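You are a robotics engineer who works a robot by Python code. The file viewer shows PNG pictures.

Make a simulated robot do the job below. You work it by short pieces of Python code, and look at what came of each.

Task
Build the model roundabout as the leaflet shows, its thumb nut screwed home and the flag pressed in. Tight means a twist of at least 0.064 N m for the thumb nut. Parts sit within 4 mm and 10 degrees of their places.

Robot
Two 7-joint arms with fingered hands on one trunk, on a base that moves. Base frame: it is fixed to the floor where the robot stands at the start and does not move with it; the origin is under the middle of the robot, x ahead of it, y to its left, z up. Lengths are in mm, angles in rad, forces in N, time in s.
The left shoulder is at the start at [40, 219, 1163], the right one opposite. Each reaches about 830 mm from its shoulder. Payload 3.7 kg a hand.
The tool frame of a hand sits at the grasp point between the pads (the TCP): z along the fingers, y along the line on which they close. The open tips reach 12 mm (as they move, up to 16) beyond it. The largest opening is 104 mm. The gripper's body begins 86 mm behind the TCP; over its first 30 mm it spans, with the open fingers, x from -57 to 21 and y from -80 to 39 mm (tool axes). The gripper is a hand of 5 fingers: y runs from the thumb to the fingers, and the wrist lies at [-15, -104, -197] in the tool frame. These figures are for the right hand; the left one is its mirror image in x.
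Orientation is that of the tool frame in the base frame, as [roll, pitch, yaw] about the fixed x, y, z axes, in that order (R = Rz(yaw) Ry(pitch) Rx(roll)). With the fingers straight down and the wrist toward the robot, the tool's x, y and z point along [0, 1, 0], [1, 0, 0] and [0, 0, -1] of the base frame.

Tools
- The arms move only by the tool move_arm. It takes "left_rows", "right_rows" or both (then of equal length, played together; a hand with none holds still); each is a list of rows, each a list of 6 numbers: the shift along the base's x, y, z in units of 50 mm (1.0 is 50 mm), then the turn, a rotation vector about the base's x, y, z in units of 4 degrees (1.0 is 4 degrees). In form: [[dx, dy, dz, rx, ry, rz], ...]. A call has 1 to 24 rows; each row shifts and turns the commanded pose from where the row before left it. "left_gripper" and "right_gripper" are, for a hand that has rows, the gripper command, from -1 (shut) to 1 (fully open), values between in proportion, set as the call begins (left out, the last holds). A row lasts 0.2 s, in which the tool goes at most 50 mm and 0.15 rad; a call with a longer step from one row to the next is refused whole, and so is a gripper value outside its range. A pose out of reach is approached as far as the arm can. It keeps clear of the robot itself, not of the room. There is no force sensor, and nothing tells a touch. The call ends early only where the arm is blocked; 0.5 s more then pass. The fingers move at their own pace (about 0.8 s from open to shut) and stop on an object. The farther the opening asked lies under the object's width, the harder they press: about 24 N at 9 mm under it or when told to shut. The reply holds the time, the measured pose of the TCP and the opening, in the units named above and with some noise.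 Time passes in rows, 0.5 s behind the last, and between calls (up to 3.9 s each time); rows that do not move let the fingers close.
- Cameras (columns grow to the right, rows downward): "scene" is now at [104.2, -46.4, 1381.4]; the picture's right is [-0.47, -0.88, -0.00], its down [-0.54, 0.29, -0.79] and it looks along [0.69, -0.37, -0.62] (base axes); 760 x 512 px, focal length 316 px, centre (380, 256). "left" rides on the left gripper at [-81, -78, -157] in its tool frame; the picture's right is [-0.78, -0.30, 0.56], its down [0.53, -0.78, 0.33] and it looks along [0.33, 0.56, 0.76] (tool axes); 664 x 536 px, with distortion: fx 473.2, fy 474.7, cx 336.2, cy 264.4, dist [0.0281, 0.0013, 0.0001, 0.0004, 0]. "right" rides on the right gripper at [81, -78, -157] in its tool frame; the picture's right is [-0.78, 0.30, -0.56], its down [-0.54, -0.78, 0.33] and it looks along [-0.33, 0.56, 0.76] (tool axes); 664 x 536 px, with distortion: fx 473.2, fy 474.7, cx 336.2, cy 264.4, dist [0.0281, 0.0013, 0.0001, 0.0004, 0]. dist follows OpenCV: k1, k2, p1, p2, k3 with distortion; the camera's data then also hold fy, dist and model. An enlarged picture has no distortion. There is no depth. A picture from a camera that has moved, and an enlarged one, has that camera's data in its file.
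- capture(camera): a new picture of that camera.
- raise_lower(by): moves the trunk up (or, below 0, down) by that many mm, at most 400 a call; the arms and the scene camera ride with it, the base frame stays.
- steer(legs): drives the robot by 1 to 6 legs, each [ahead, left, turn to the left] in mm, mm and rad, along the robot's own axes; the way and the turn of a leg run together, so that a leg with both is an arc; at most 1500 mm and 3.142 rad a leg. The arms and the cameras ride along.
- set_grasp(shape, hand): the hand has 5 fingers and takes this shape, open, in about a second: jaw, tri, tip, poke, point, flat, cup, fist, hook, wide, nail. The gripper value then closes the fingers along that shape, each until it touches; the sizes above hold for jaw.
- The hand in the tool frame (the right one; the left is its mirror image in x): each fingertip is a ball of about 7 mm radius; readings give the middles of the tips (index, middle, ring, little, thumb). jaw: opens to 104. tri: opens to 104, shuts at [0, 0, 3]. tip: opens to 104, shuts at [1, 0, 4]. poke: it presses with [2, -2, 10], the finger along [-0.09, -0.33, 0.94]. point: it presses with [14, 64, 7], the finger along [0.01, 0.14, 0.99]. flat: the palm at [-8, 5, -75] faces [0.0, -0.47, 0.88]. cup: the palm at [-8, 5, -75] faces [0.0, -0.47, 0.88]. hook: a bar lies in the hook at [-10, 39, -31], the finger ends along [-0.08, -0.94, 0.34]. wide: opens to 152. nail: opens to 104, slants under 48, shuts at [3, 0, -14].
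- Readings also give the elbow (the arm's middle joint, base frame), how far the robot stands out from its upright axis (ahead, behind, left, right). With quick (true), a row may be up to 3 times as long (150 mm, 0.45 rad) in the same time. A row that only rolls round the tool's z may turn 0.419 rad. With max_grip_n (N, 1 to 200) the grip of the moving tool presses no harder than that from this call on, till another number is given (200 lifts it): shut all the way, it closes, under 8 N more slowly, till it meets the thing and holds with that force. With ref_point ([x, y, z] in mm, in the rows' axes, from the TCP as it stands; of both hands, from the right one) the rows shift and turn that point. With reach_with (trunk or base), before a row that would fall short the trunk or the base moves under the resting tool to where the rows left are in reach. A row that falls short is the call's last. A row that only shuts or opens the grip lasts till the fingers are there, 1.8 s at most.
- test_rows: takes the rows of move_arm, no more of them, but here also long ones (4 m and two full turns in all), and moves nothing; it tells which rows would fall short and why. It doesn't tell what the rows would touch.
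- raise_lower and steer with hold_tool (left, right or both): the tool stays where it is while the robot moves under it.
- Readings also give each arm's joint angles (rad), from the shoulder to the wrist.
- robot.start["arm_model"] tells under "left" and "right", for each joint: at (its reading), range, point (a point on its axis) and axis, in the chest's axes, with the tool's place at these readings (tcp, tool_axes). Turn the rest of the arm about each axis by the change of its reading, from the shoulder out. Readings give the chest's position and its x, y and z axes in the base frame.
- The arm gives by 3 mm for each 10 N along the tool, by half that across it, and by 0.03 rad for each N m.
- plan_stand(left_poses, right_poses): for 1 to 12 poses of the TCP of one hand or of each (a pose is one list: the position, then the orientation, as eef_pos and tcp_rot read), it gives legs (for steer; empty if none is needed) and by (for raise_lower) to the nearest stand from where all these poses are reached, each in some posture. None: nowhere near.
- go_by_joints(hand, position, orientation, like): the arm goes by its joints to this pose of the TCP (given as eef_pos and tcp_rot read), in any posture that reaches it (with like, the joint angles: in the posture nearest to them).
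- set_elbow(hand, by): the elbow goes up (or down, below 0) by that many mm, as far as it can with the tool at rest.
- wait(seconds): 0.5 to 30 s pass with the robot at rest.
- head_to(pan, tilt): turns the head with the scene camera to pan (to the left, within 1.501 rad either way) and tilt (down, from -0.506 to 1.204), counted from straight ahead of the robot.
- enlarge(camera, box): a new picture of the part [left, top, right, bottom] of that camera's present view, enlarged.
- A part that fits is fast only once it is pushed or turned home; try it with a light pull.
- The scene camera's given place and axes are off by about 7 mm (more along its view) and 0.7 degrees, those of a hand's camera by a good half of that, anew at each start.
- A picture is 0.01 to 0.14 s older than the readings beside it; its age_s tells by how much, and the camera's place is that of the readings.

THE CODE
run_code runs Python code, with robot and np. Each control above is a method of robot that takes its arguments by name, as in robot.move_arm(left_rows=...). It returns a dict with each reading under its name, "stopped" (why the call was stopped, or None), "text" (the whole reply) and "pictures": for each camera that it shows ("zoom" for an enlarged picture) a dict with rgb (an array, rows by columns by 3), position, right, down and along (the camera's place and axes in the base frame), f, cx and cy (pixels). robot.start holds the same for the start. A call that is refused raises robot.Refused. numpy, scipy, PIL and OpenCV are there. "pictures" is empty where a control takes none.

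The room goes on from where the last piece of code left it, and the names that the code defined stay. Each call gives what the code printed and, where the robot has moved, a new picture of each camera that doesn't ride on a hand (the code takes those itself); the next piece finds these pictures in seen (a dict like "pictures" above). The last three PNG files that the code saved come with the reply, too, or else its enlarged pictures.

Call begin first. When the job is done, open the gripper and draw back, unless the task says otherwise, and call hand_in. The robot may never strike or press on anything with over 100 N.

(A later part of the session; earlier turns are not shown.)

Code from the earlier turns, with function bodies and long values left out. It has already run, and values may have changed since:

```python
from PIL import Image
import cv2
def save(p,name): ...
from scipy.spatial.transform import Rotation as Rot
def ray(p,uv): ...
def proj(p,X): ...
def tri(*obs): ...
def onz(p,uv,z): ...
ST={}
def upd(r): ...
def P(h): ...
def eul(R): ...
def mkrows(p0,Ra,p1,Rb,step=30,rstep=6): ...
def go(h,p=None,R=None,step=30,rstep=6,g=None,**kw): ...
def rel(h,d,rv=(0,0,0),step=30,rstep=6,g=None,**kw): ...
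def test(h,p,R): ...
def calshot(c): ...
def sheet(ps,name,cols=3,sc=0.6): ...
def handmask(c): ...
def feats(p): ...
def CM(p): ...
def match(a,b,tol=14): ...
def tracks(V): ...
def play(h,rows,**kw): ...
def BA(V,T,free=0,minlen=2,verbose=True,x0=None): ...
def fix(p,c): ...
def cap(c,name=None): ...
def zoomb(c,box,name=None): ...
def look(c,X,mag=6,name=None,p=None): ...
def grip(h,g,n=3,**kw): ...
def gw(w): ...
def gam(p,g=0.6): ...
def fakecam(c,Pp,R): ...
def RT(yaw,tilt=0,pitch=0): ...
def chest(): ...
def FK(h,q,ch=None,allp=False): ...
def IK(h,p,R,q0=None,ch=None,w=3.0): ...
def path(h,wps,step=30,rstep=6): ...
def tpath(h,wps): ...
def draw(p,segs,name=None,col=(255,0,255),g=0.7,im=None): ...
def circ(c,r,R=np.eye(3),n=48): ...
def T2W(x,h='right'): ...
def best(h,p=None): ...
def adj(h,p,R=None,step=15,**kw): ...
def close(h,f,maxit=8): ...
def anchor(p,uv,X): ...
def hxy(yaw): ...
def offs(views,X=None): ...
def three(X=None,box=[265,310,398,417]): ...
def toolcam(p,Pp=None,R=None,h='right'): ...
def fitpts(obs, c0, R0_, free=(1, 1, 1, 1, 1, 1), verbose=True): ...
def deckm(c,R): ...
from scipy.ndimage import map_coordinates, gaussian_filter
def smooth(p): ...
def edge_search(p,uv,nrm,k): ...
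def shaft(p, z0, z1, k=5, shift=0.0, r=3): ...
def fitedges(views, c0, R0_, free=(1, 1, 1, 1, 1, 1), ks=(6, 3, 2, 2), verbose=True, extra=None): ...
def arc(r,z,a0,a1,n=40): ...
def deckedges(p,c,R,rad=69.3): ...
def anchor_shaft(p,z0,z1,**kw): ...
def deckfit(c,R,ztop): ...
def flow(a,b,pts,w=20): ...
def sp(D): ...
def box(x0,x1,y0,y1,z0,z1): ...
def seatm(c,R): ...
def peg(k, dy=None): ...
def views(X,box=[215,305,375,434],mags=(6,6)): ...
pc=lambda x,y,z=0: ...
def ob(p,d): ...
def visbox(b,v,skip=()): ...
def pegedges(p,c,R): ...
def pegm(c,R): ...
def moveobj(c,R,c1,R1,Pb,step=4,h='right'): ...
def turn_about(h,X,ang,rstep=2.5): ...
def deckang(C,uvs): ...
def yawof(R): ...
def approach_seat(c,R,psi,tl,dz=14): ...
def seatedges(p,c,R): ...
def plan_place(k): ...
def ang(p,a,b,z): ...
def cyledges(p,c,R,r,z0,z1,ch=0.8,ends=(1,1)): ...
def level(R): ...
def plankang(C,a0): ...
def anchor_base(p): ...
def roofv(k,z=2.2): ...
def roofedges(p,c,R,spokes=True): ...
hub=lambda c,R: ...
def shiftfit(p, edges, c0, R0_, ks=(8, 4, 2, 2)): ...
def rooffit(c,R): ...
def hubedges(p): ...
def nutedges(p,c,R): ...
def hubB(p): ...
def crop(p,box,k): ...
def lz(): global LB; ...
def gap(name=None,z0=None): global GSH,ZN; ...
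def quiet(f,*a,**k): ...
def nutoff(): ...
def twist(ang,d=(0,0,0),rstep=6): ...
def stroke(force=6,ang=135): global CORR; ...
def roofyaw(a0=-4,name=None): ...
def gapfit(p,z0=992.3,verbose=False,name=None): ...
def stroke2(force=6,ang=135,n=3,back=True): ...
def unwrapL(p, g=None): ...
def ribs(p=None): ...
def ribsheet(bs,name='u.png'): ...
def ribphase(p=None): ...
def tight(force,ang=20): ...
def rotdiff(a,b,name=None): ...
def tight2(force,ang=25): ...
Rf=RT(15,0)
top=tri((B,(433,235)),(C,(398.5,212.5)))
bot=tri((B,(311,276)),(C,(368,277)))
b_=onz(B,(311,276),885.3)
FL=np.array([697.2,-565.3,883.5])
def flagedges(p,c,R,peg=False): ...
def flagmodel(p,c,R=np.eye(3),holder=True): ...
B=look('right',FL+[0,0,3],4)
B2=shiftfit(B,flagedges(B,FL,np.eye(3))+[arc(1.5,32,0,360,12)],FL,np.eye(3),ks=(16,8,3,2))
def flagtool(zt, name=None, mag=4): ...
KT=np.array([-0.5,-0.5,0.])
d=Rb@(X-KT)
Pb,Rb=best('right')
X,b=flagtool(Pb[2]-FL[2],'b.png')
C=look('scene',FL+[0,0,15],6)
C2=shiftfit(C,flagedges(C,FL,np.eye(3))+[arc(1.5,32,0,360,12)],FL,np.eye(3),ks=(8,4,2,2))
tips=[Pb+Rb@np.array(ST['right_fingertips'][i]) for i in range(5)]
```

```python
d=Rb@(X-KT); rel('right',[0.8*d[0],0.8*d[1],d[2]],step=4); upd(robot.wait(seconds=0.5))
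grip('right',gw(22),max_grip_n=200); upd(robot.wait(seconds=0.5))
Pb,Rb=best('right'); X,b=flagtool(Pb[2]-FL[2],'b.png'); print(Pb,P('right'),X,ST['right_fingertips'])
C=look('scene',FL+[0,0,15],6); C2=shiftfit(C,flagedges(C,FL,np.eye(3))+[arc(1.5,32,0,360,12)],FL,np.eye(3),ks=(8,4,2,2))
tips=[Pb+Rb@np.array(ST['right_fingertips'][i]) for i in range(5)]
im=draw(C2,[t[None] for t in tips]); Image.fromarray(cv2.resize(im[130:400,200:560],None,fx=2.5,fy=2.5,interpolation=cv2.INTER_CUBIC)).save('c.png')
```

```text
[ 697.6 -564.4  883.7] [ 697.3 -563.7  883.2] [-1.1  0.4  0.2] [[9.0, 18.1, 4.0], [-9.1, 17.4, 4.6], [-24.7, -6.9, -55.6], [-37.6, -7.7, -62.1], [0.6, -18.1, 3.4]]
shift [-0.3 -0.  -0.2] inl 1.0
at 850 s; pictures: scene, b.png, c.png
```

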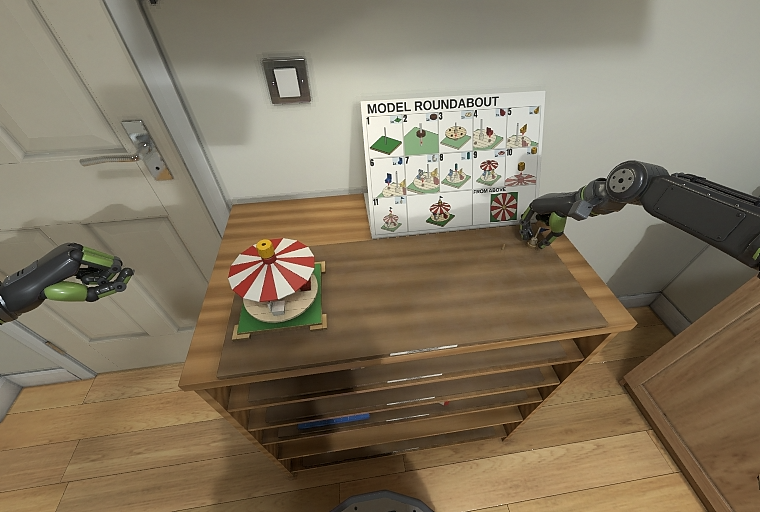

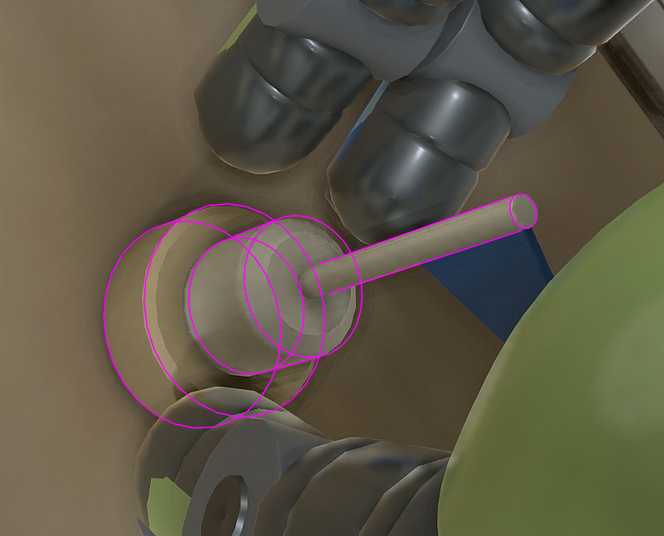

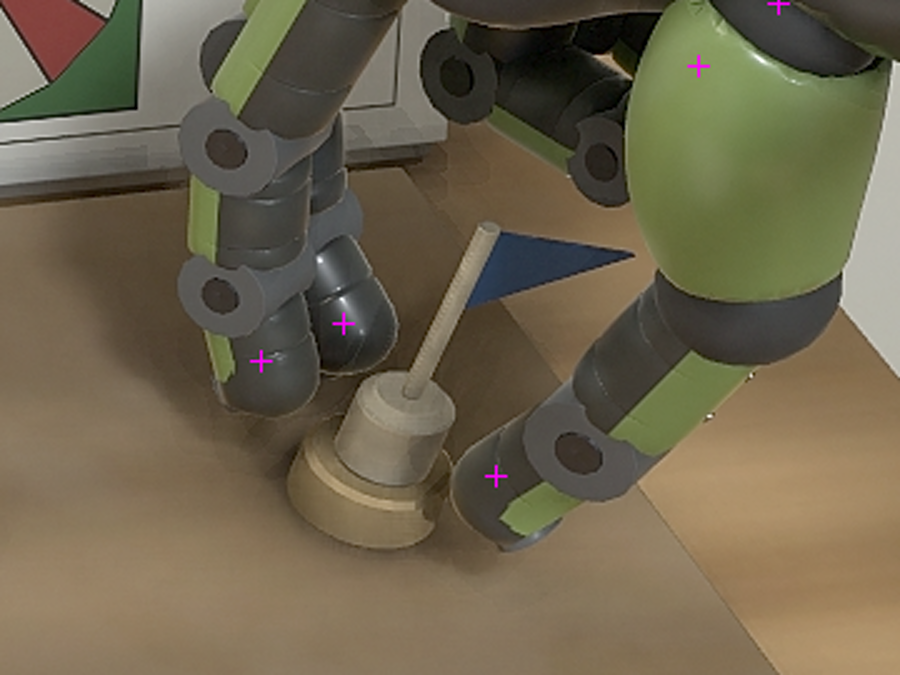

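```python
rel('right',Rb@np.array([-0.5,0.3,0]),step=4)
close('right',6)
Pb,Rb=best('right'); X,b=flagtool(Pb[2]-FL[2],'b.png'); print(Pb,P('right'),X,ST['right_fingertips'])
C=look('scene',FL+[0,0,15],6); C2=shiftfit(C,flagedges(C,FL,np.eye(3))+[arc(1.5,32,0,360,12)],FL,np.eye(3),ks=(8,4,2,2))
im=draw(C2,[FL+e for e in cyledges(C2,FL,np.eye(3),1.5,1,32,ch=1,ends=(0,0))]); Image.fromarray(cv2.resize(im[130:400,200:560],None,fx=2.5,fy=2.5,interpolation=cv2.INTER_CUBIC)).save('c.png')
```

```text
grip 5.1 tips [9.2, 8.2, 4.0] [-8.7, 9.9, 3.8] [0.7, -11.8, 3.1]
[ 697.8 -564.6  884.1] [ 697.5 -564.2  884. ] [-0.8  0.8  0.6] [[9.2, 8.2, 4.0], [-8.7, 9.9, 3.8], [-25.6, -4.6, -66.1], [-37.3, -6.3, -71.3], [0.7, -11.8, 3.1]]
shift [-1.8 -0.3 -1.3] inl 0.76
at 854 s; pictures: scene, b.png, c.png
```

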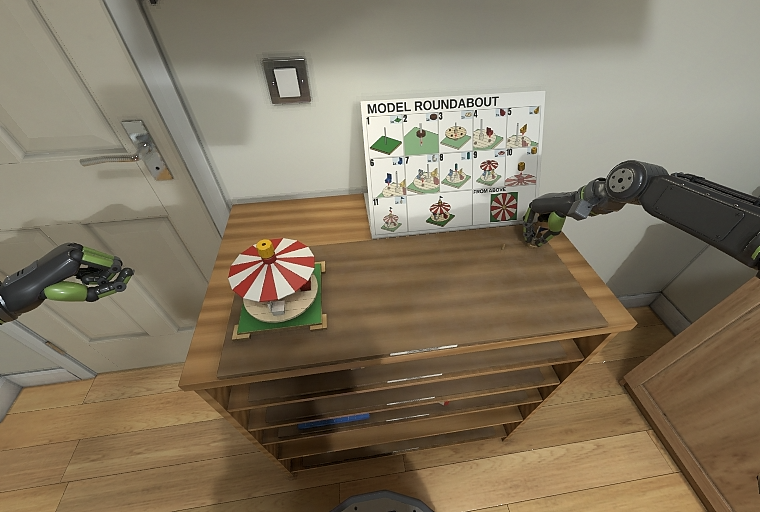

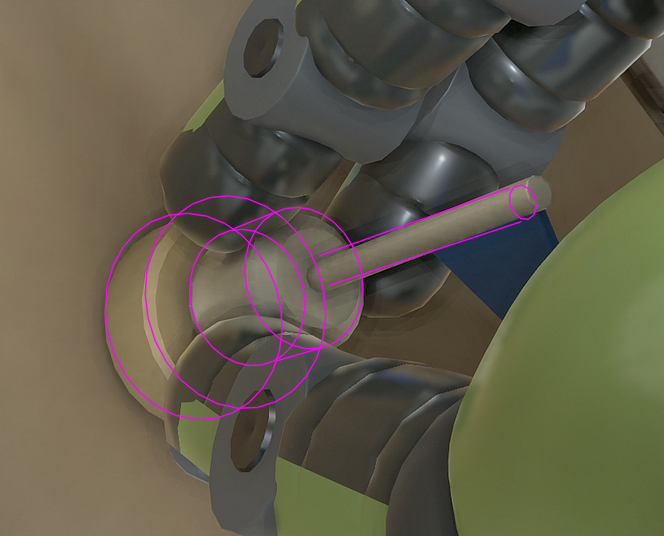

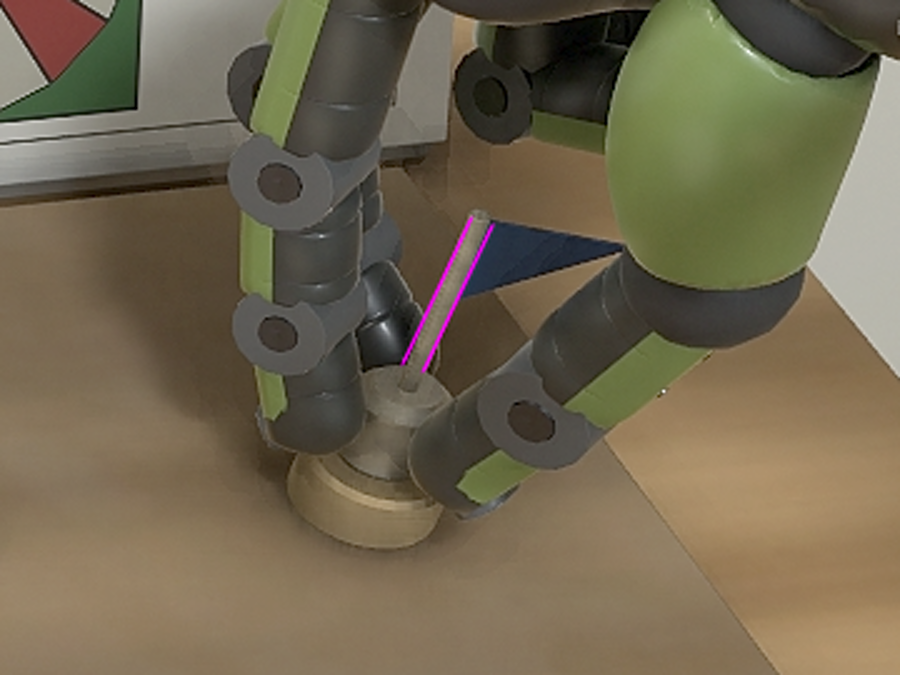

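```python
rel('right',[0,0,6],step=2); b1=look('scene',FL+[0,0,15],6); 
rel('right',[0,0,24],step=4); upd(robot.wait(seconds=0.5))
print(ST['right_fingertips'])
FBX=None
p=cap('right'); t=toolcam(p); u,v=proj(t,np.array([0,0,-5.])); w,h=664/4/2,536/4/2
FBX=[round(u-w),round(v-h),round(u+w),round(v+h)]
b=zoomb('right',FBX,'b.png')
C=look('scene',FL+[0,0,25],6)
sheet([cv2.resize(x['rgb'][100:420,200:560],None,fx=2,fy=2,interpolation=cv2.INTER_CUBIC) for x in(b1,C)],'c.png',cols=2,sc=1)
```

```text
[[9.2, 8.2, 4.0], [-8.7, 9.9, 3.8], [-25.6, -4.6, -66.1], [-37.3, -6.3, -71.3], [0.7, -11.8, 3.1]]
at 857 s; pictures: scene, b.png, c.png
```

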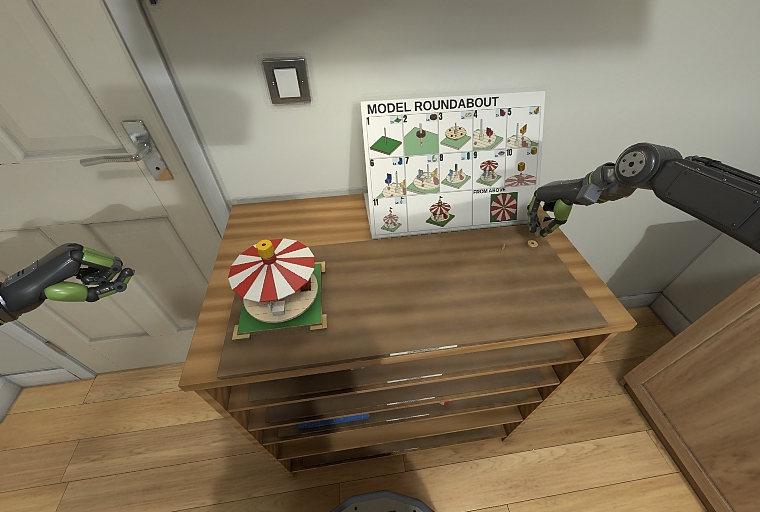

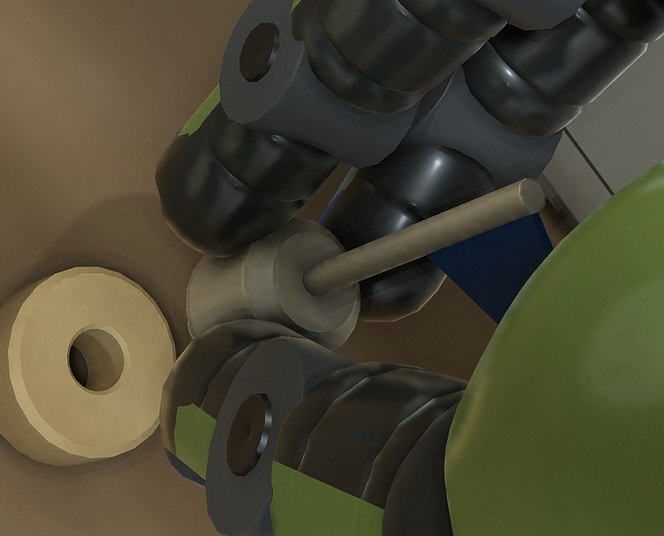

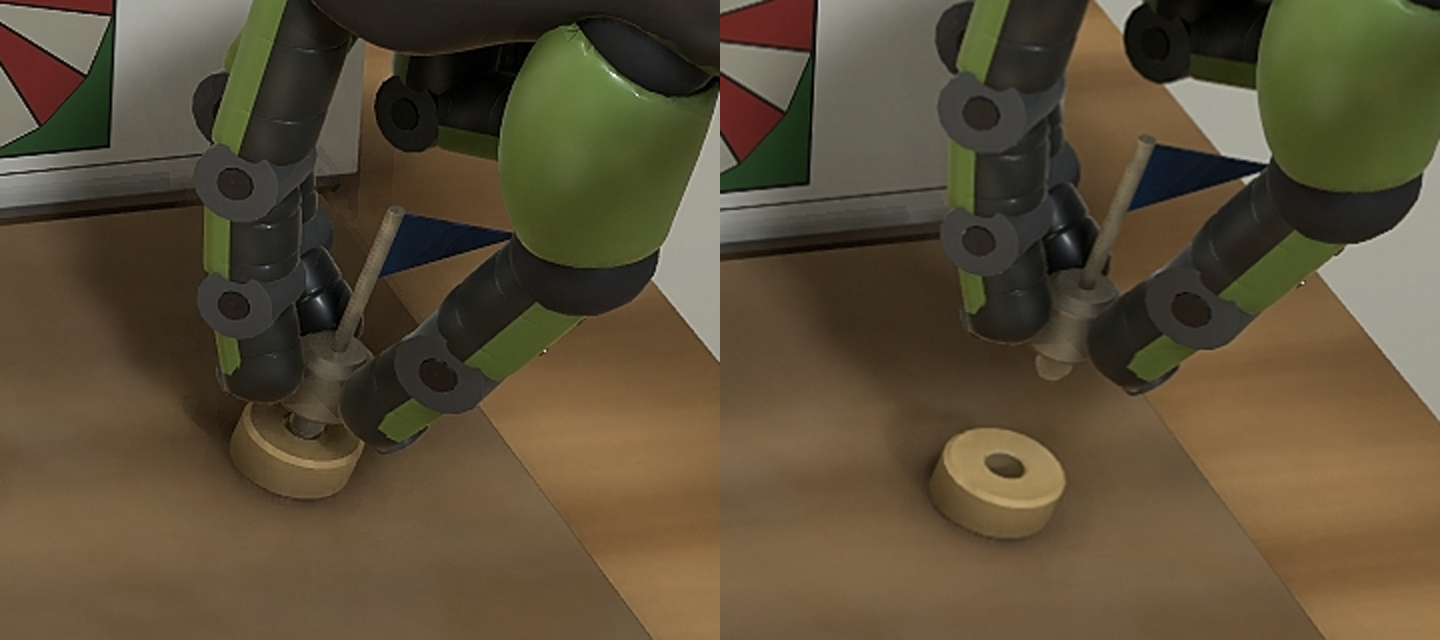

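```python
go('right',[670,-540,1000],Rf,step=15)
go('right',[680,-250,1065],Rf,step=25)
go('right',[709.7,-6,1065],Rf,step=25)
rel('left',[0,0,28],step=10)
go('right',[709.7,-6,1048],Rf,step=8); upd(robot.wait(seconds=1))
NT=np.array([709.7,-6.1,1010.2])
Pb,Rb=best('right'); print(Pb)
A=look('left',NT+[0,0,30],4.5,'a.png'); B=zoomb('right',FBX,'b.png'); C=look('scene',NT+[0,0,25],6,'c.png')
```

```text
go: off by [-1.  -3.   1.3] [-0.1 -0.1  0.1]
[ 709.6   -5.8 1047.1]
at 868 s; pictures: scene, a.png, b.png, c.png
```

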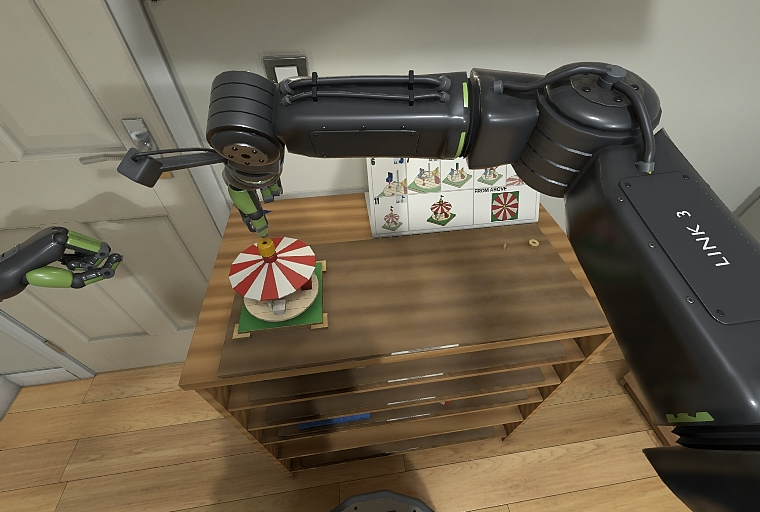

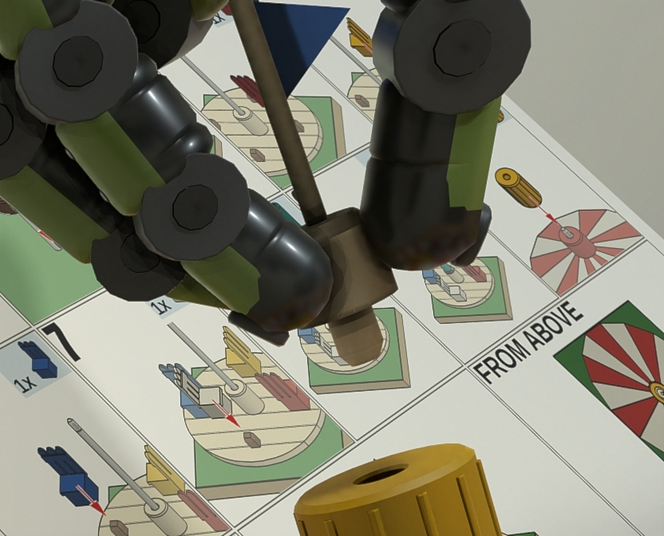

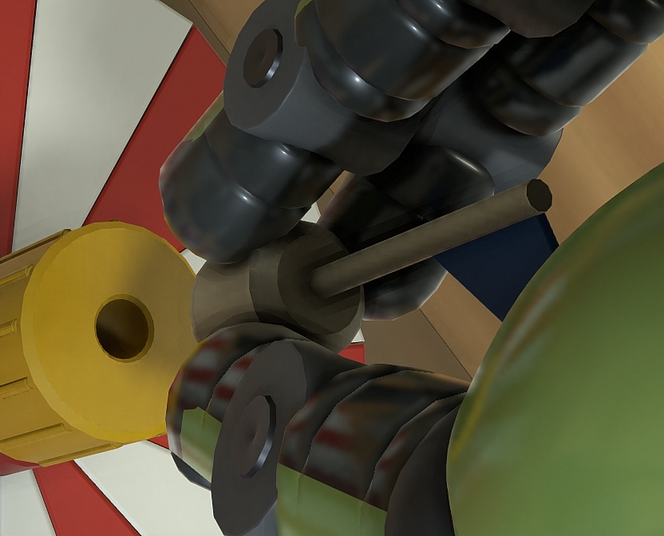

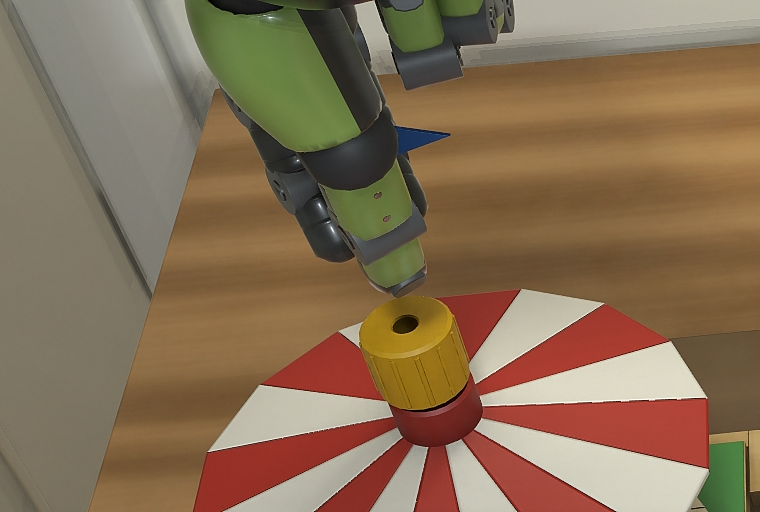

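```python
def nutanch(p,ks=(16,8,3,2)):
    v=p['position']-NT; az=np.degrees(np.arctan2(v[1],v[0])); el=np.degrees(np.arctan2(v[2],np.hypot(v[0],v[1])))
    if el>30: e=[arc(3.1,-0.3,az+90,az+270,14),arc(3.4,0,az-90,az+90,14),arc(11.6,0,az-100,az+100,30)]
    else: e=[arc(11.6,0,az+100,az+260,24),arc(12.4,-0.8,az-80,az+80,24),arc(3.4,0,0,360,24)]+cyledges(p,NT,np.eye(3),12.6,-20,-1,ends=(0,0))
    return shiftfit(p,e,NT,np.eye(3),ks=ks),e
PEGL=7.5
def fedges(p,c,R,cam):
    o=cyledges(p,c,R,1.5,1,32,ch=1,ends=(0,0))
    v=R.T@(p['position']-c); az=np.degrees(np.arctan2(v[1],v[0]))
    if cam=='left':
        o+=cyledges(p,c,R,3.0,-12-PEGL+1.2,-12,ch=0.8,ends=(0,0))+[arc(7,-12,az-70,az+70,12)]+cyledges(p,c,R,7,-12,-1.5,ch=0.8,ends=(0,0))
    else:
        o+=[arc(1.5,32,0,360,12),arc(5.6,0,0,360,24),arc(7,-12,az-35,az+35,10)]
    return o
def fmodel(p,c,R):
    o=cyledges(p,c,R,1.5,0,32,ch=0,ends=(0,0))+cyledges(p,c,R,3,-12-PEGL,-12,ch=0,ends=(0,0))+cyledges(p,c,R,7,-12,-1.5,ch=0,ends=(0,0))
    o+=[arc(7,-12,0,360,30),arc(5.6,0,0,360,30),arc(1.5,32,0,360,12),arc(2,-12-PEGL,0,360,12)]
    return [c+e@R.T for e in o]
A2,eA=nutanch(A); B2,eB=nutanch(B)
top=tri((A2,(316,214)),(B2,(322,283))); print(top)
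o,d=ray(B2,(539,196)); oA,dA=ray(A2,(243,0)); 
c=top[0]; 
# rod top: on the right ray, 32 mm from c
ts=np.linspace(100,220,2400); Xs=o+ts[:,None]*d; i=np.argmin(abs(np.linalg.norm(Xs-c,axis=1)-32)+100*(Xs[:,2]<c[2]+25)); ax=(Xs[i]-c)/32; print(ax)
Rfl=Rot.align_vectors([ax],[[0,0,1]])[0].as_matrix()
for it in range(2):
    c,Rfl=fitedges([(A2,fedges(A2,c,Rfl,'left')),(B2,fedges(B2,c,Rfl,'right'))],c,Rfl,free=(1,1,1,1,1,0),ks=(8,4,2,2))
print('peg tip - hole',c+Rfl@[0,0,-12-PEGL]-NT)
sheet([draw(A2,fmodel(A2,c,Rfl)+[NT+e for e in eA]),draw(B2,fmodel(B2,c,Rfl)+[NT+e for e in eB])],'s.png',cols=2,sc=1)
```

```text
shift [-1.5 -0.7  0.5] inl 0.68
shift [-0.7  0.2 -0.4] inl 0.6
(array([ 708.4,   -7.4, 1048.6]), [0.4, 0.4])
[0. 0. 1.]
centre [ 709.2   -8.3 1047.1] tilt [1.9 1.5] yaw -0.0 inl 0.95 146
centre [ 709.2   -8.3 1047.1] tilt [1.9 1.5] yaw -0.0 inl 0.94 145
peg tip - hole [-1.2 -2.7 17.5]
at 868 s; pictures: s.png
```

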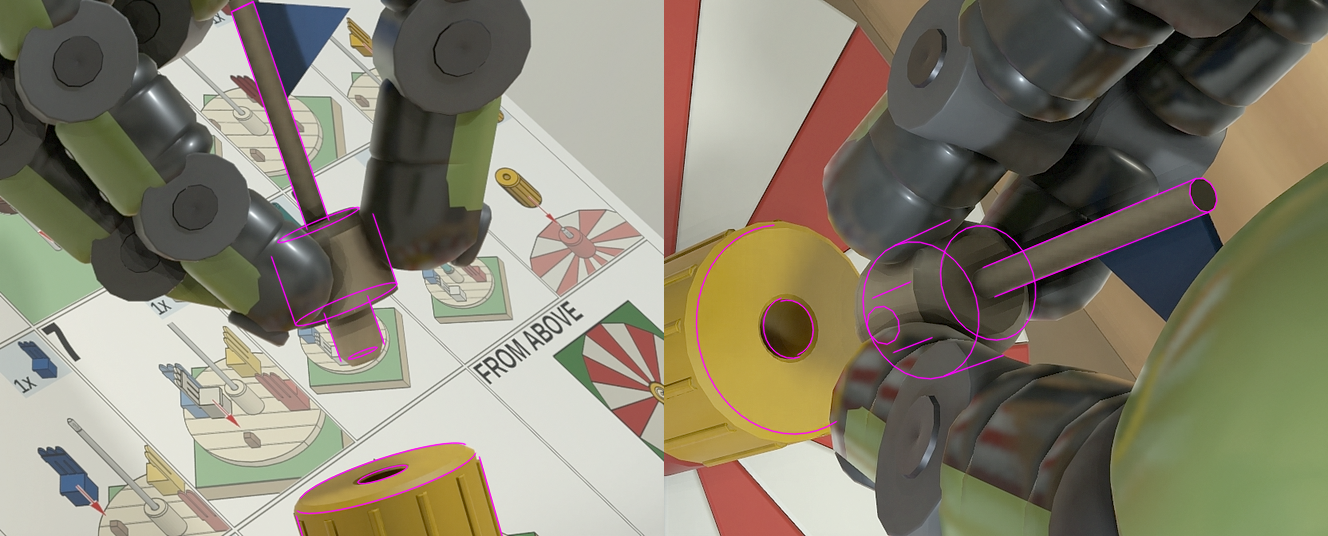

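```python
C2,eC=nutanch(C,ks=(10,5,2,2))
pt=tri((A2,(350,8.5)),(C2,(451,134))); print(pt)
v=Rfl.T@(pt[0]-c); print('pennant',v,np.degrees(np.arctan2(v[1],v[0])))
# radial edge profile of the nut's top in the right view
def radial(p,cc,R,rs,a0,a1,z=0):
    G=gaussian_filter(cv2.cvtColor(p['rgb'],cv2.COLOR_RGB2GRAY).astype(float),0.8)
    A_,R_=np.meshgrid(np.radians(np.arange(a0,a1,1.)),rs); X=cc+np.stack([R_*np.cos(A_),R_*np.sin(A_),z+0*A_],-1).reshape(-1,3)@R.T
    uv=proj(p,X)-0.5; return map_coordinates(G,[uv[:,1],uv[:,0]],order=1).reshape(A_.shape)
U=radial(B2,NT,np.eye(3),np.arange(0,14,0.04),0,360)
im=cv2.cvtColor(np.clip(U*1.5,0,255).astype(np.uint8),cv2.COLOR_GRAY2RGB); im=cv2.resize(im,None,fx=2,fy=2)
for r in range(14): cv2.line(im,(0,r*50),(12,r*50),(255,0,0),1); cv2.putText(im,str(r),(14,r*50+4),0,0.4,(255,0,0),1)
U=radial(B2,c,Rfl,np.arange(0,14,0.04),0,360)
im2=cv2.cvtColor(np.clip(U*3,0,255).astype(np.uint8),cv2.COLOR_GRAY2RGB); im2=cv2.resize(im2,None,fx=2,fy=2)
Image.fromarray(np.hstack([im,im2])).save('u.png')
```

```text
shift [-0.3 -0.5 -0.5] inl 0.73
(array([ 705.2,  -33.3, 1072.7]), [0.1, 0.1])
pennant [ -4.8 -25.7  24.7] -100.57003335444759
at 868 s; pictures: u.png
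```

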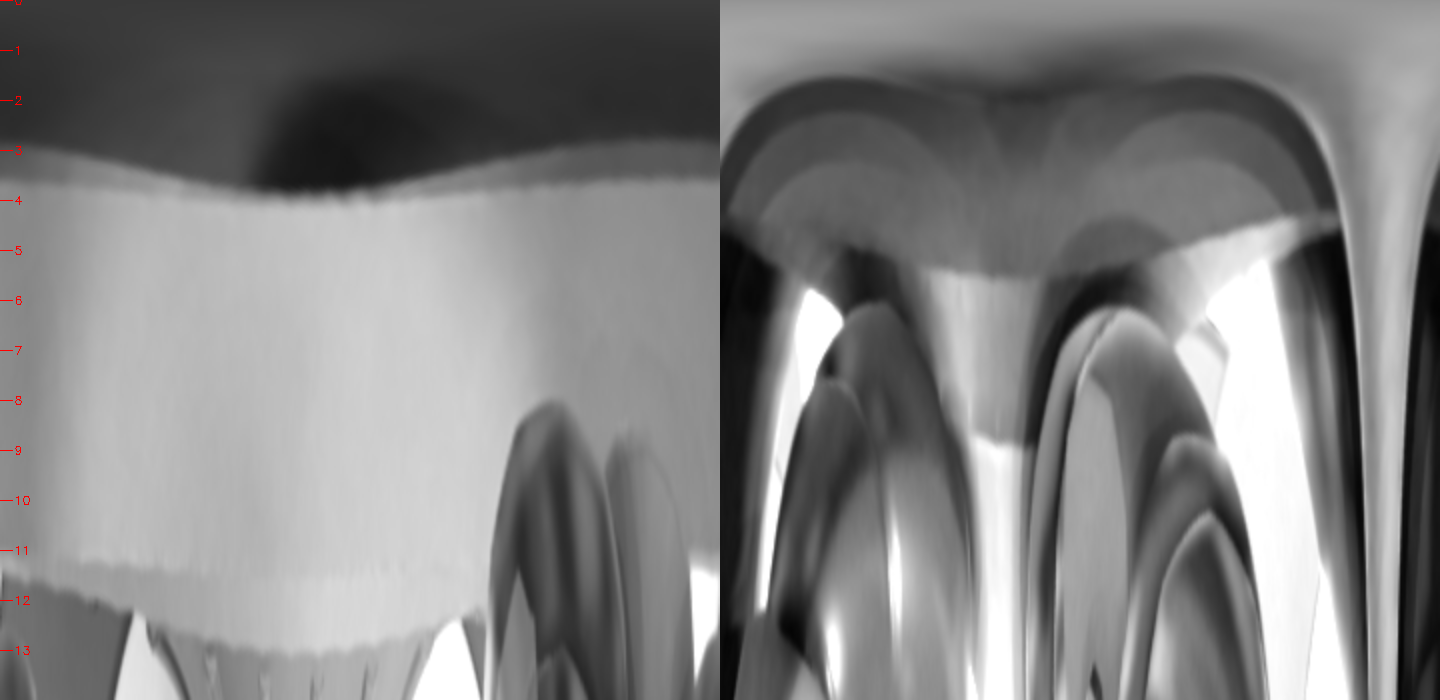

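```python
def nutanch(p,ks=(16,8,3,2)):
    v=p['position']-NT; az=np.degrees(np.arctan2(v[1],v[0])); el=np.degrees(np.arctan2(v[2],np.hypot(v[0],v[1])))
    if el>30: e=[arc(3.8,0,0,360,30),arc(11.3,0,az-90,az+90,30),arc(12.3,-1,az-60,az+60,30)]
    else: e=[arc(11.3,0,az+110,az+250,24),arc(12.3,-1,az-80,az+80,24),arc(3.8,0,0,360,24)]+cyledges(p,NT,np.eye(3),12.6,-20,-3,ends=(0,0))
    return shiftfit(p,e,NT,np.eye(3),ks=ks),e
def fedges(p,c,R,cam):
    o=cyledges(p,c,R,1.5,1,32,ch=1,ends=(0,0))
    v=R.T@(p['position']-c); az=np.degrees(np.arctan2(v[1],v[0]))
    if cam=='left':
        o+=cyledges(p,c,R,3.0,-12-PEGL+2,-12,ch=0.8,ends=(0,0))+[arc(7,-12,az-10,az+70,12)]+cyledges(p,c,R,7,-12,-4,ch=0.8,ends=(0,0))
    else:
        o+=[arc(1.5,32,0,360,12),arc(5.0,0,0,360,24),arc(7,-12,az-35,az+35,10),arc(7,-2,az-25,az+25,10)]
    return o
def fmodel(p,c,R):
    o=cyledges(p,c,R,1.5,0,32,ch=0,ends=(0,0))+cyledges(p,c,R,3,-12-PEGL+2,-12,ch=0,ends=(0,0))+cyledges(p,c,R,7,-12,-2,ch=0,ends=(0,0))
    o+=[arc(7,-12,0,360,30),arc(5.0,0,0,360,30),arc(1.5,32,0,360,12),arc(2,-12-PEGL,0,360,12)]
    return [c+e@R.T for e in o]
PEGL=8
def ffit(A,B,c,Rfl,name='s.png'):
    A2,eA=nutanch(A); B2,eB=nutanch(B)
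    for it in range(2):
        c,Rfl=fitedges([(A2,fedges(A2,c,Rfl,'left')),(B2,fedges(B2,c,Rfl,'right'))],c,Rfl,free=(1,1,1,1,1,0),ks=(10,5,2,2),verbose=it==1)
    print('peg tip - hole',c+Rfl@[0,0,-12-PEGL]-NT)
    sheet([draw(A2,fmodel(A2,c,Rfl)+[NT+e for e in eA]),draw(B2,fmodel(B2,c,Rfl)+[NT+e for e in eB])],name,cols=2,sc=1)
    return c,Rfl,A2,B2
c,Rfl,A2,B2=ffit(A,B,c,Rfl,'s0.png')
tipw=c+Rfl@[0,0,-20]
rv=np.degrees(Rot.align_vectors([[0,0,1]],[Rfl[:,2]])[0].as_rotvec())+[0,0,1.5]
d=NT+[0,0,9]-tipw; print(d,rv)
Pb,Rb=best('right')
rel('right',d,rv=rv,step=3,rstep=1,ref_point=list(tipw-c+Rb@np.array([-0.8,0.8,0]))); upd(robot.wait(seconds=0.7))
c=NT+[0,0,29]; Rfl=np.eye(3)
A=look('left',NT+[0,0,24],4.5); B=zoomb('right',FBX)
c,Rfl,A2,B2=ffit(A,B,c,Rfl)
```

```text
shift [-1.6 -0.6  0.4] inl 0.8
shift [-0.6  0.1 -0.3] inl 0.94
centre [ 709.2   -8.3 1046.5] tilt [1.7 1.7] yaw -0.0 inl 0.91 155
peg tip - hole [-1.1 -2.8 16.3]
[ 1.1  2.8 -7.3] [ 1.7 -1.7  1.5]
shift [-1.5 -0.6  0.3] inl 0.81
shift [ 0.  -0.4  0.1] inl 0.6
centre [ 708.7   -4.8 1039.7] tilt [-1.1 -2.4] yaw -0.0 inl 0.92 131
peg tip - hole [-0.6  2.1  9.5]
at 869 s; pictures: scene, s0.png, s.png
```

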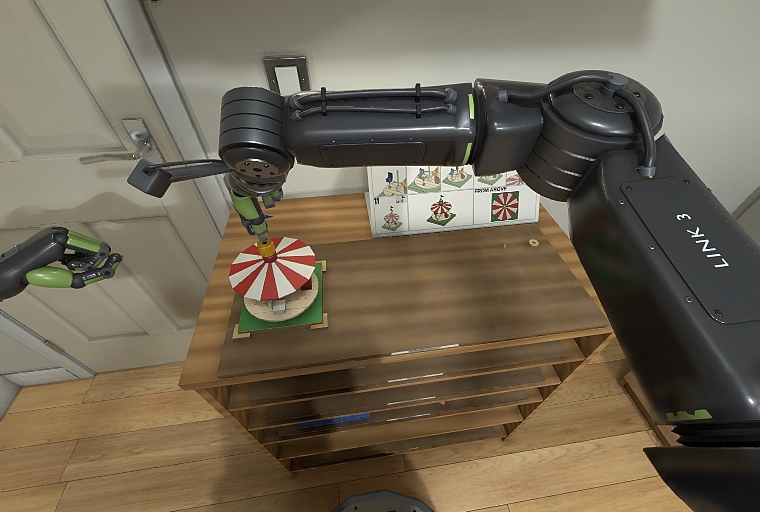

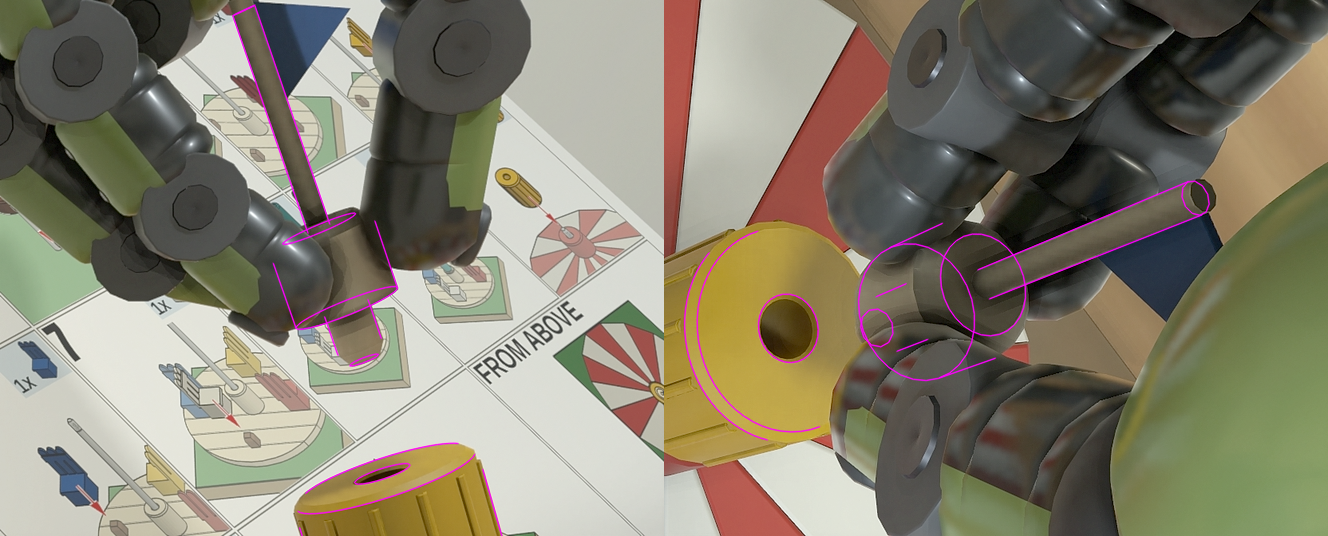

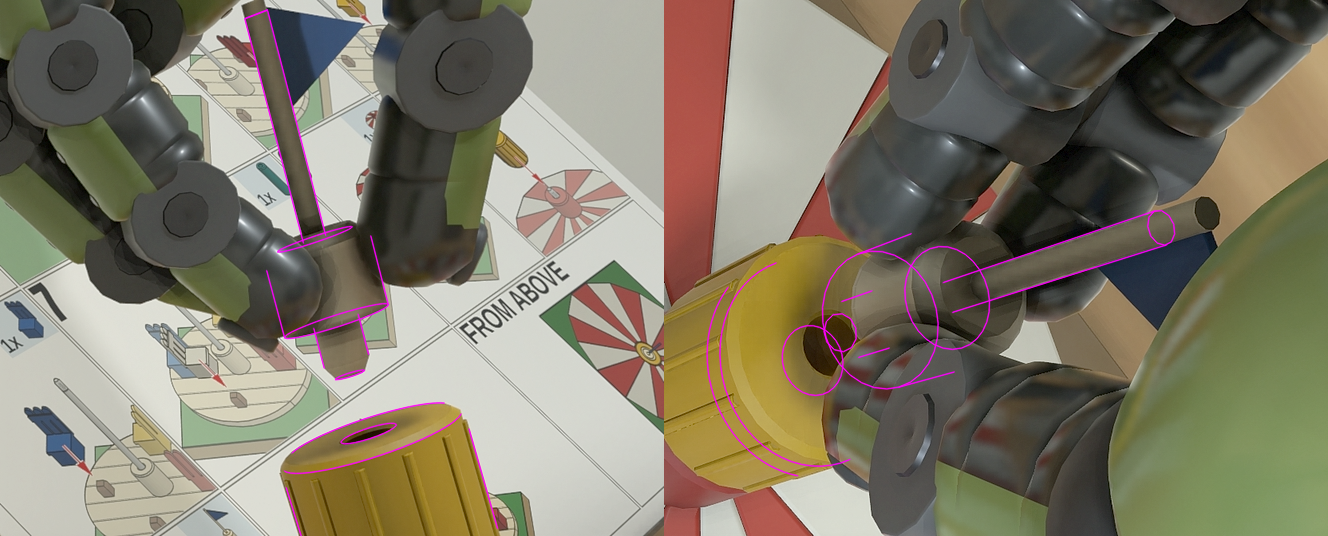

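```python
def coarse(p,edges,c0,R=np.eye(3),rng=45):
    G=gaussian_filter(p['rgb'].astype(float),(1.2,1.2,0)); G=np.log(G+8); gy,gx=np.gradient(G,axis=(0,1))
    M=[];Tn=[]
    for pl_ in edges:
        for a_,b_ in zip(pl_[:-1],pl_[1:]):
            L=np.linalg.norm(b_-a_); n=int(max(1,L/0.6))
            for t in (np.arange(n)+.5)/n: M.append(a_+t*(b_-a_));Tn.append((b_-a_)/L)
    X=c0+np.array(M)@R.T; uv=proj(p,X); t=proj(p,X+0.1*np.array(Tn)@R.T)-uv; t/=np.linalg.norm(t,axis=1)[:,None]; n=np.c_[-t[:,1],t[:,0]]
    H,W=G.shape[:2]; bs=(0,0,0)
    for du in range(-rng,rng+1,1):
        for dv in range(-rng,rng+1,1):
            u=np.clip((uv[:,0]+du).astype(int),0,W-1); v=np.clip((uv[:,1]+dv).astype(int),0,H-1)
            s=np.minimum(np.abs(gx[v,u]*n[:,:1]+gy[v,u]*n[:,1:]).max(1),0.04).mean()
            if s>bs[0]: bs=(s,du,dv)
    return anchor(p,proj(p,c0)+bs[1:],c0)
_na=nutanch
def nutanch(p,ks=(3,2,2)):
    v=p['position']-NT; az=np.degrees(np.arctan2(v[1],v[0])); el=np.degrees(np.arctan2(v[2],np.hypot(v[0],v[1])))
    if el>30: e=[arc(3.8,0,az-130,az+130,30),arc(11.3,0,az-90,az+90,30),arc(12.3,-1,az-70,az+70,30)]
    else: e=[arc(11.3,0,az+110,az+250,24),arc(12.3,-1,az-80,az+80,24),arc(3.8,0,0,360,24)]+cyledges(p,NT,np.eye(3),12.6,-20,-3,ends=(0,0))
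    q=quiet(coarse,p,e,NT); q=shiftfit(q,e,NT,np.eye(3),ks=ks); print(' total',q['position']-p['position']); return q,e
b0=zoomb('right',FBX)
close('right',14); b1=zoomb('right',FBX); upd(robot.wait(seconds=2))
A=look('left',NT+[0,0,24],4.5); B=zoomb('right',FBX)
sheet([b0,b1,B],'u.png',cols=3,sc=0.8)
sheet([A,B],'s.png',cols=2,sc=1)
```

```text
grip 5.9 tips [8.6, 7.5, 4.0] [-8.8, 9.9, 2.7] [-0.1, -11.7, 2.6]
at 873 s; pictures: scene, u.png, s.png
```

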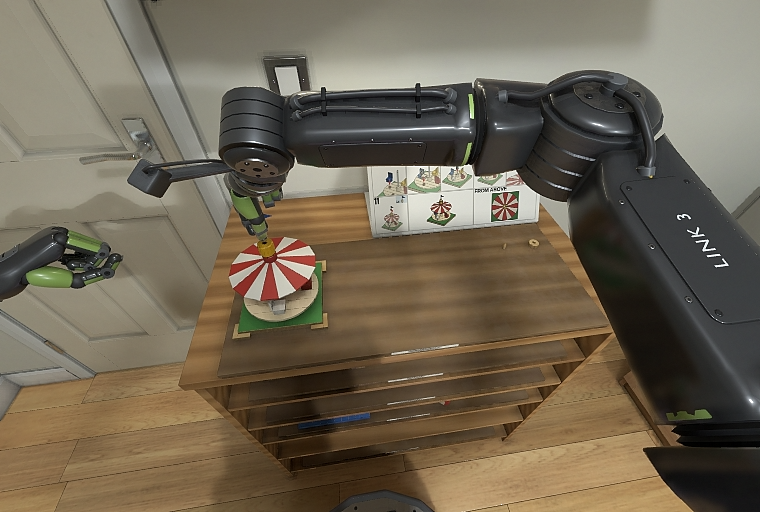

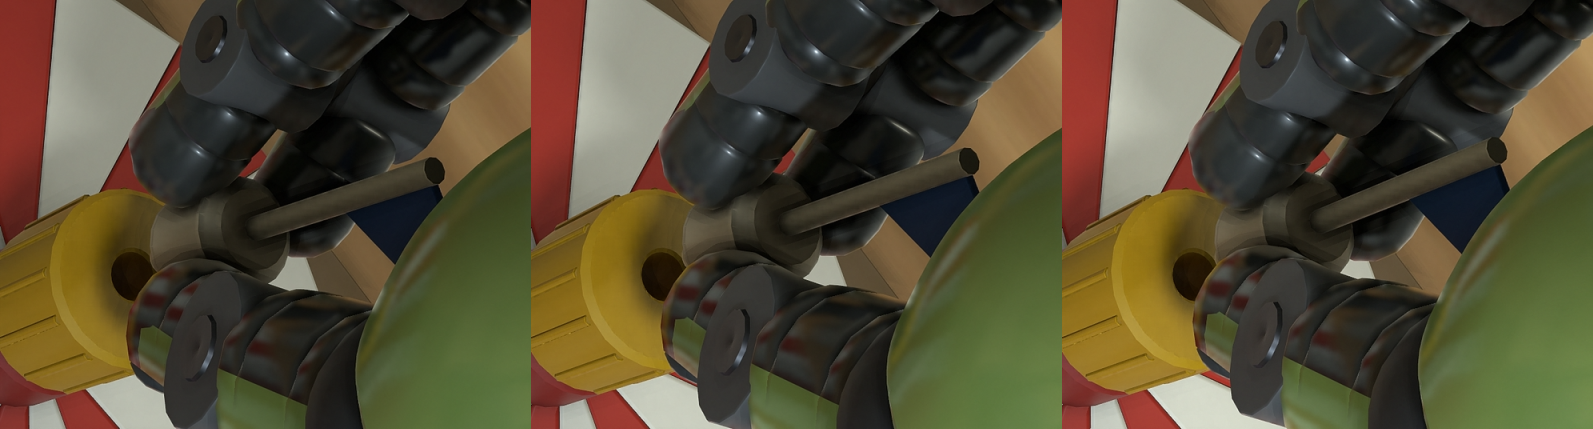

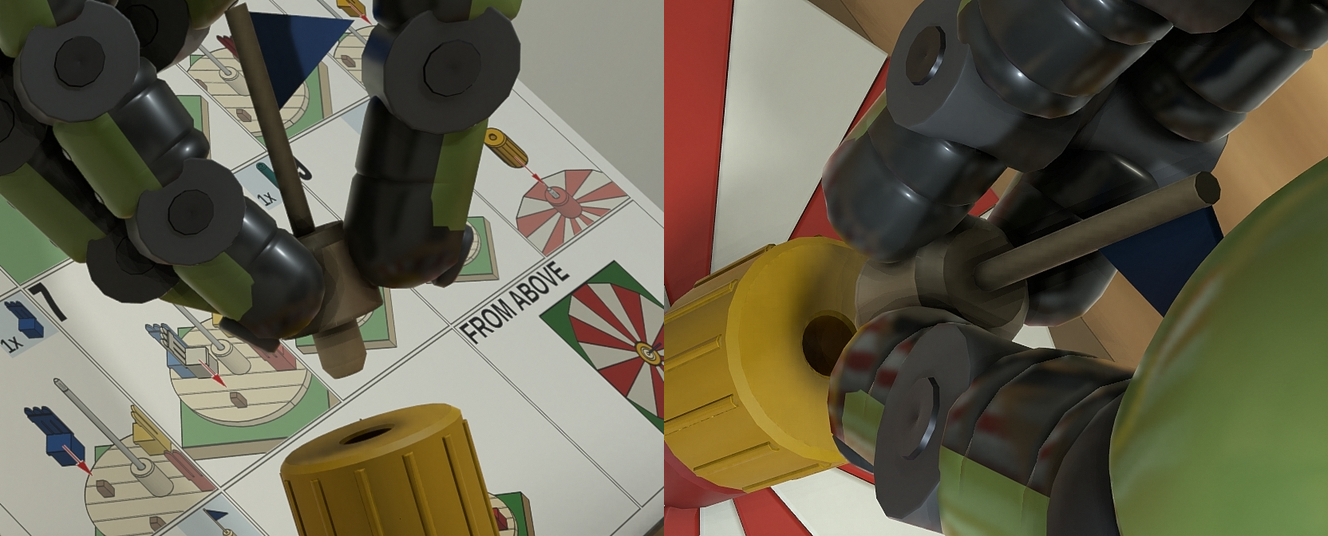

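```python
print([ST['right_fingertips'][i] for i in(0,1,4)],ST['right_grip_width'])
bs=[B]
for k in range(3):
    upd(robot.wait(seconds=0.5)); b=zoomb('right',FBX); bs.append(b)
    print([ST['right_fingertips'][i] for i in(0,1,4)],ST['right_grip_width'])
    ga,gb=[cv2.cvtColor(x['rgb'],cv2.COLOR_RGB2GRAY) for x in bs[-2:]]
    ga=(ga*(gb.mean()/ga.mean())).clip(0,255).astype(np.uint8)
    pts=np.float32([[[543,187]],[[322,272]],[[258,417]],[[262,55]]])
    p1,st,_=cv2.calcOpticalFlowPyrLK(ga,gb,pts,None,winSize=(41,41),maxLevel=2); dd=(p1-pts)[:,0]; print(np.round(dd,1).tolist())
    if np.abs(dd).max()>8: grip('right',-1,n=1,max_grip_n=7); print('eased'); break
sheet(bs,'u.png',cols=2,sc=0.7)
```

```text
[[8.6, 7.5, 4.0], [-8.9, 8.8, 3.2], [-0.4, -10.1, 3.0]] 3.9
[[8.6, 7.5, 4.0], [-8.9, 8.8, 3.2], [-0.4, -10.1, 3.0]] 4.0
[[-0.20000000298023224, -0.10000000149011612], [-0.10000000149011612, -0.10000000149011612], [0.30000001192092896, 0.10000000149011612], [-0.0, 0.0]]
[[8.6, 7.5, 4.0], [-8.9, 8.8, 3.2], [-0.4, -10.1, 3.0]] 4.2
[[-1.100000023841858, -0.5], [0.4000000059604645, -0.6000000238418579], [1.600000023841858, 1.2999999523162842], [-0.20000000298023224, 0.0]]
[[8.6, 7.5, 4.0], [-8.9, 8.8, 3.2], [-0.4, -10.1, 3.0]] 4.2
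[[-0.0, -0.0], [-0.10000000149011612, 0.0], [0.0, -0.0], [-0.0, 0.0]]
at 874 s; pictures: scene, u.png
```

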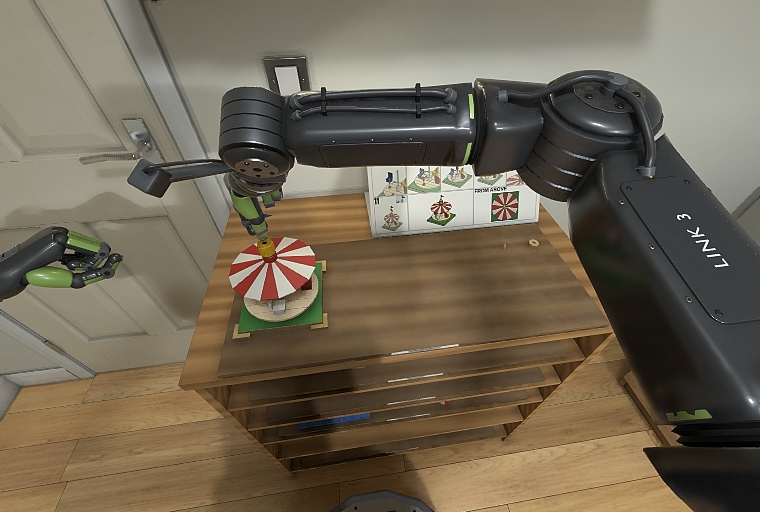

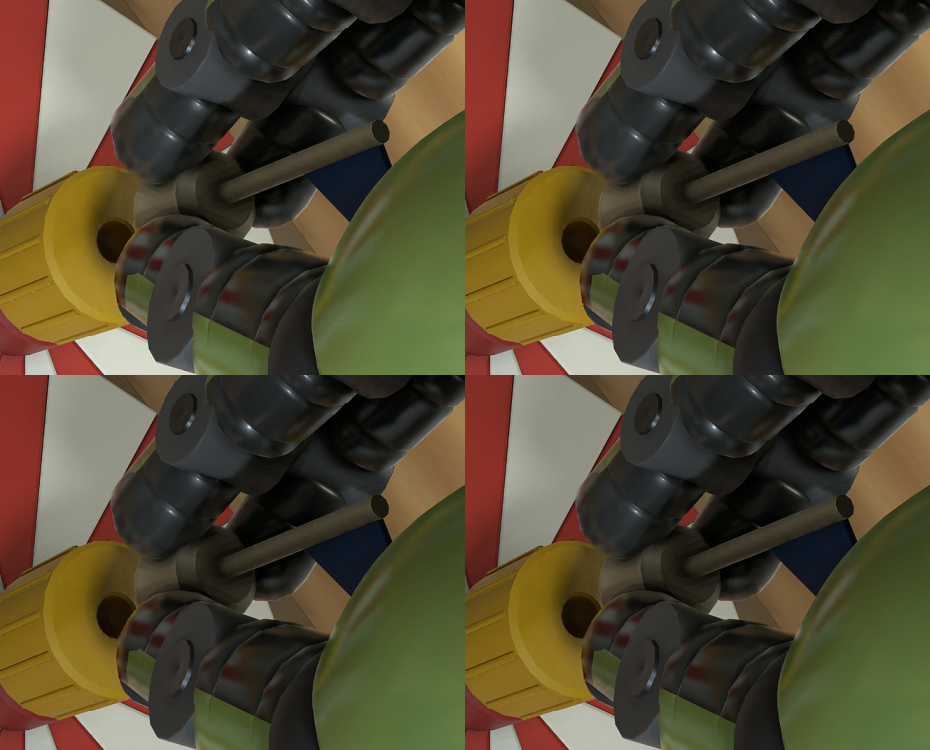

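```python
RODL=33
def fedges(p,c,R,cam):
    o=cyledges(p,c,R,1.5,1,RODL,ch=1,ends=(0,0))
    v=R.T@(p['position']-c); az=np.degrees(np.arctan2(v[1],v[0]))
    if cam=='left':
        o+=cyledges(p,c,R,3.0,-12-PEGL+2,-12,ch=0.8,ends=(0,0))+[arc(7,-12,az-10,az+70,12),arc(2,-12-PEGL,az-70,az+70,8)]+cyledges(p,c,R,7,-12,-8,ch=0.8,ends=(0,0))
    else:
        o+=[arc(1.5,RODL,0,360,12),arc(5.0,0,0,360,24),arc(7,-12,az-25,az+25,10),arc(7,-2,az-25,az+25,10)]
    return o
def fmodel(p,c,R):
    o=cyledges(p,c,R,1.5,0,RODL,ch=0,ends=(0,0))+cyledges(p,c,R,3,-12-PEGL+2,-12,ch=0,ends=(0,0))+cyledges(p,c,R,7,-12,-2,ch=0,ends=(0,0))
    o+=[arc(7,-12,0,360,30),arc(5.0,0,0,360,30),arc(1.5,RODL,0,360,12),arc(2,-12-PEGL,0,360,12)]
    return [c+e@R.T for e in o]
A=look('left',NT+[0,0,26],4.2); B=zoomb('right',FBX)
A2,eA=nutanch(A); B2,eB=nutanch(B)
save(A,'a.png')
Aold=look('left',NT+[0,0,24],4.5); Ao,_=nutanch(Aold)
tp=tri((Ao,(236,8)),(B2,(543,187))); bt=tri((Ao,(303,235)),(B2,(322,272))); print(tp,bt,np.linalg.norm(tp[0]-bt[0]))
ax=tp[0]-bt[0]; ax/=np.linalg.norm(ax); c=bt[0]; Rfl=Rot.align_vectors([ax],[[0,0,1]])[0].as_matrix()
c,Rfl,A2,B2=ffit(A,B,c,Rfl)
```

```text
shift [-0.   0.  -0.1] inl 0.84
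 total [-1.8 -0.7  0.4]
shift [0. 0. 0.] inl 0.78
 total [-2.2 -0.2 -1.2]
shift [ 0.1  0.1 -0.1] inl 0.81
 total [-1.8 -0.7  0.4]
(array([ 710.1,   -6.2, 1073.5]), [0.0, 0.0]) (array([ 710.1,   -5.6, 1040.7]), [0.1, 0.1]) 32.736640629685716
shift [-0.   0.  -0.1] inl 0.84
 total [-1.8 -0.7  0.4]
shift [0. 0. 0.] inl 0.78
 total [-2.2 -0.2 -1.2]
centre [ 709.8   -5.9 1040.5] tilt [ 0.4 -0.6] yaw -0.0 inl 0.87 167
peg tip - hole [-0.   0.4 10.3]
at 874 s; pictures: a.png, s.png
```

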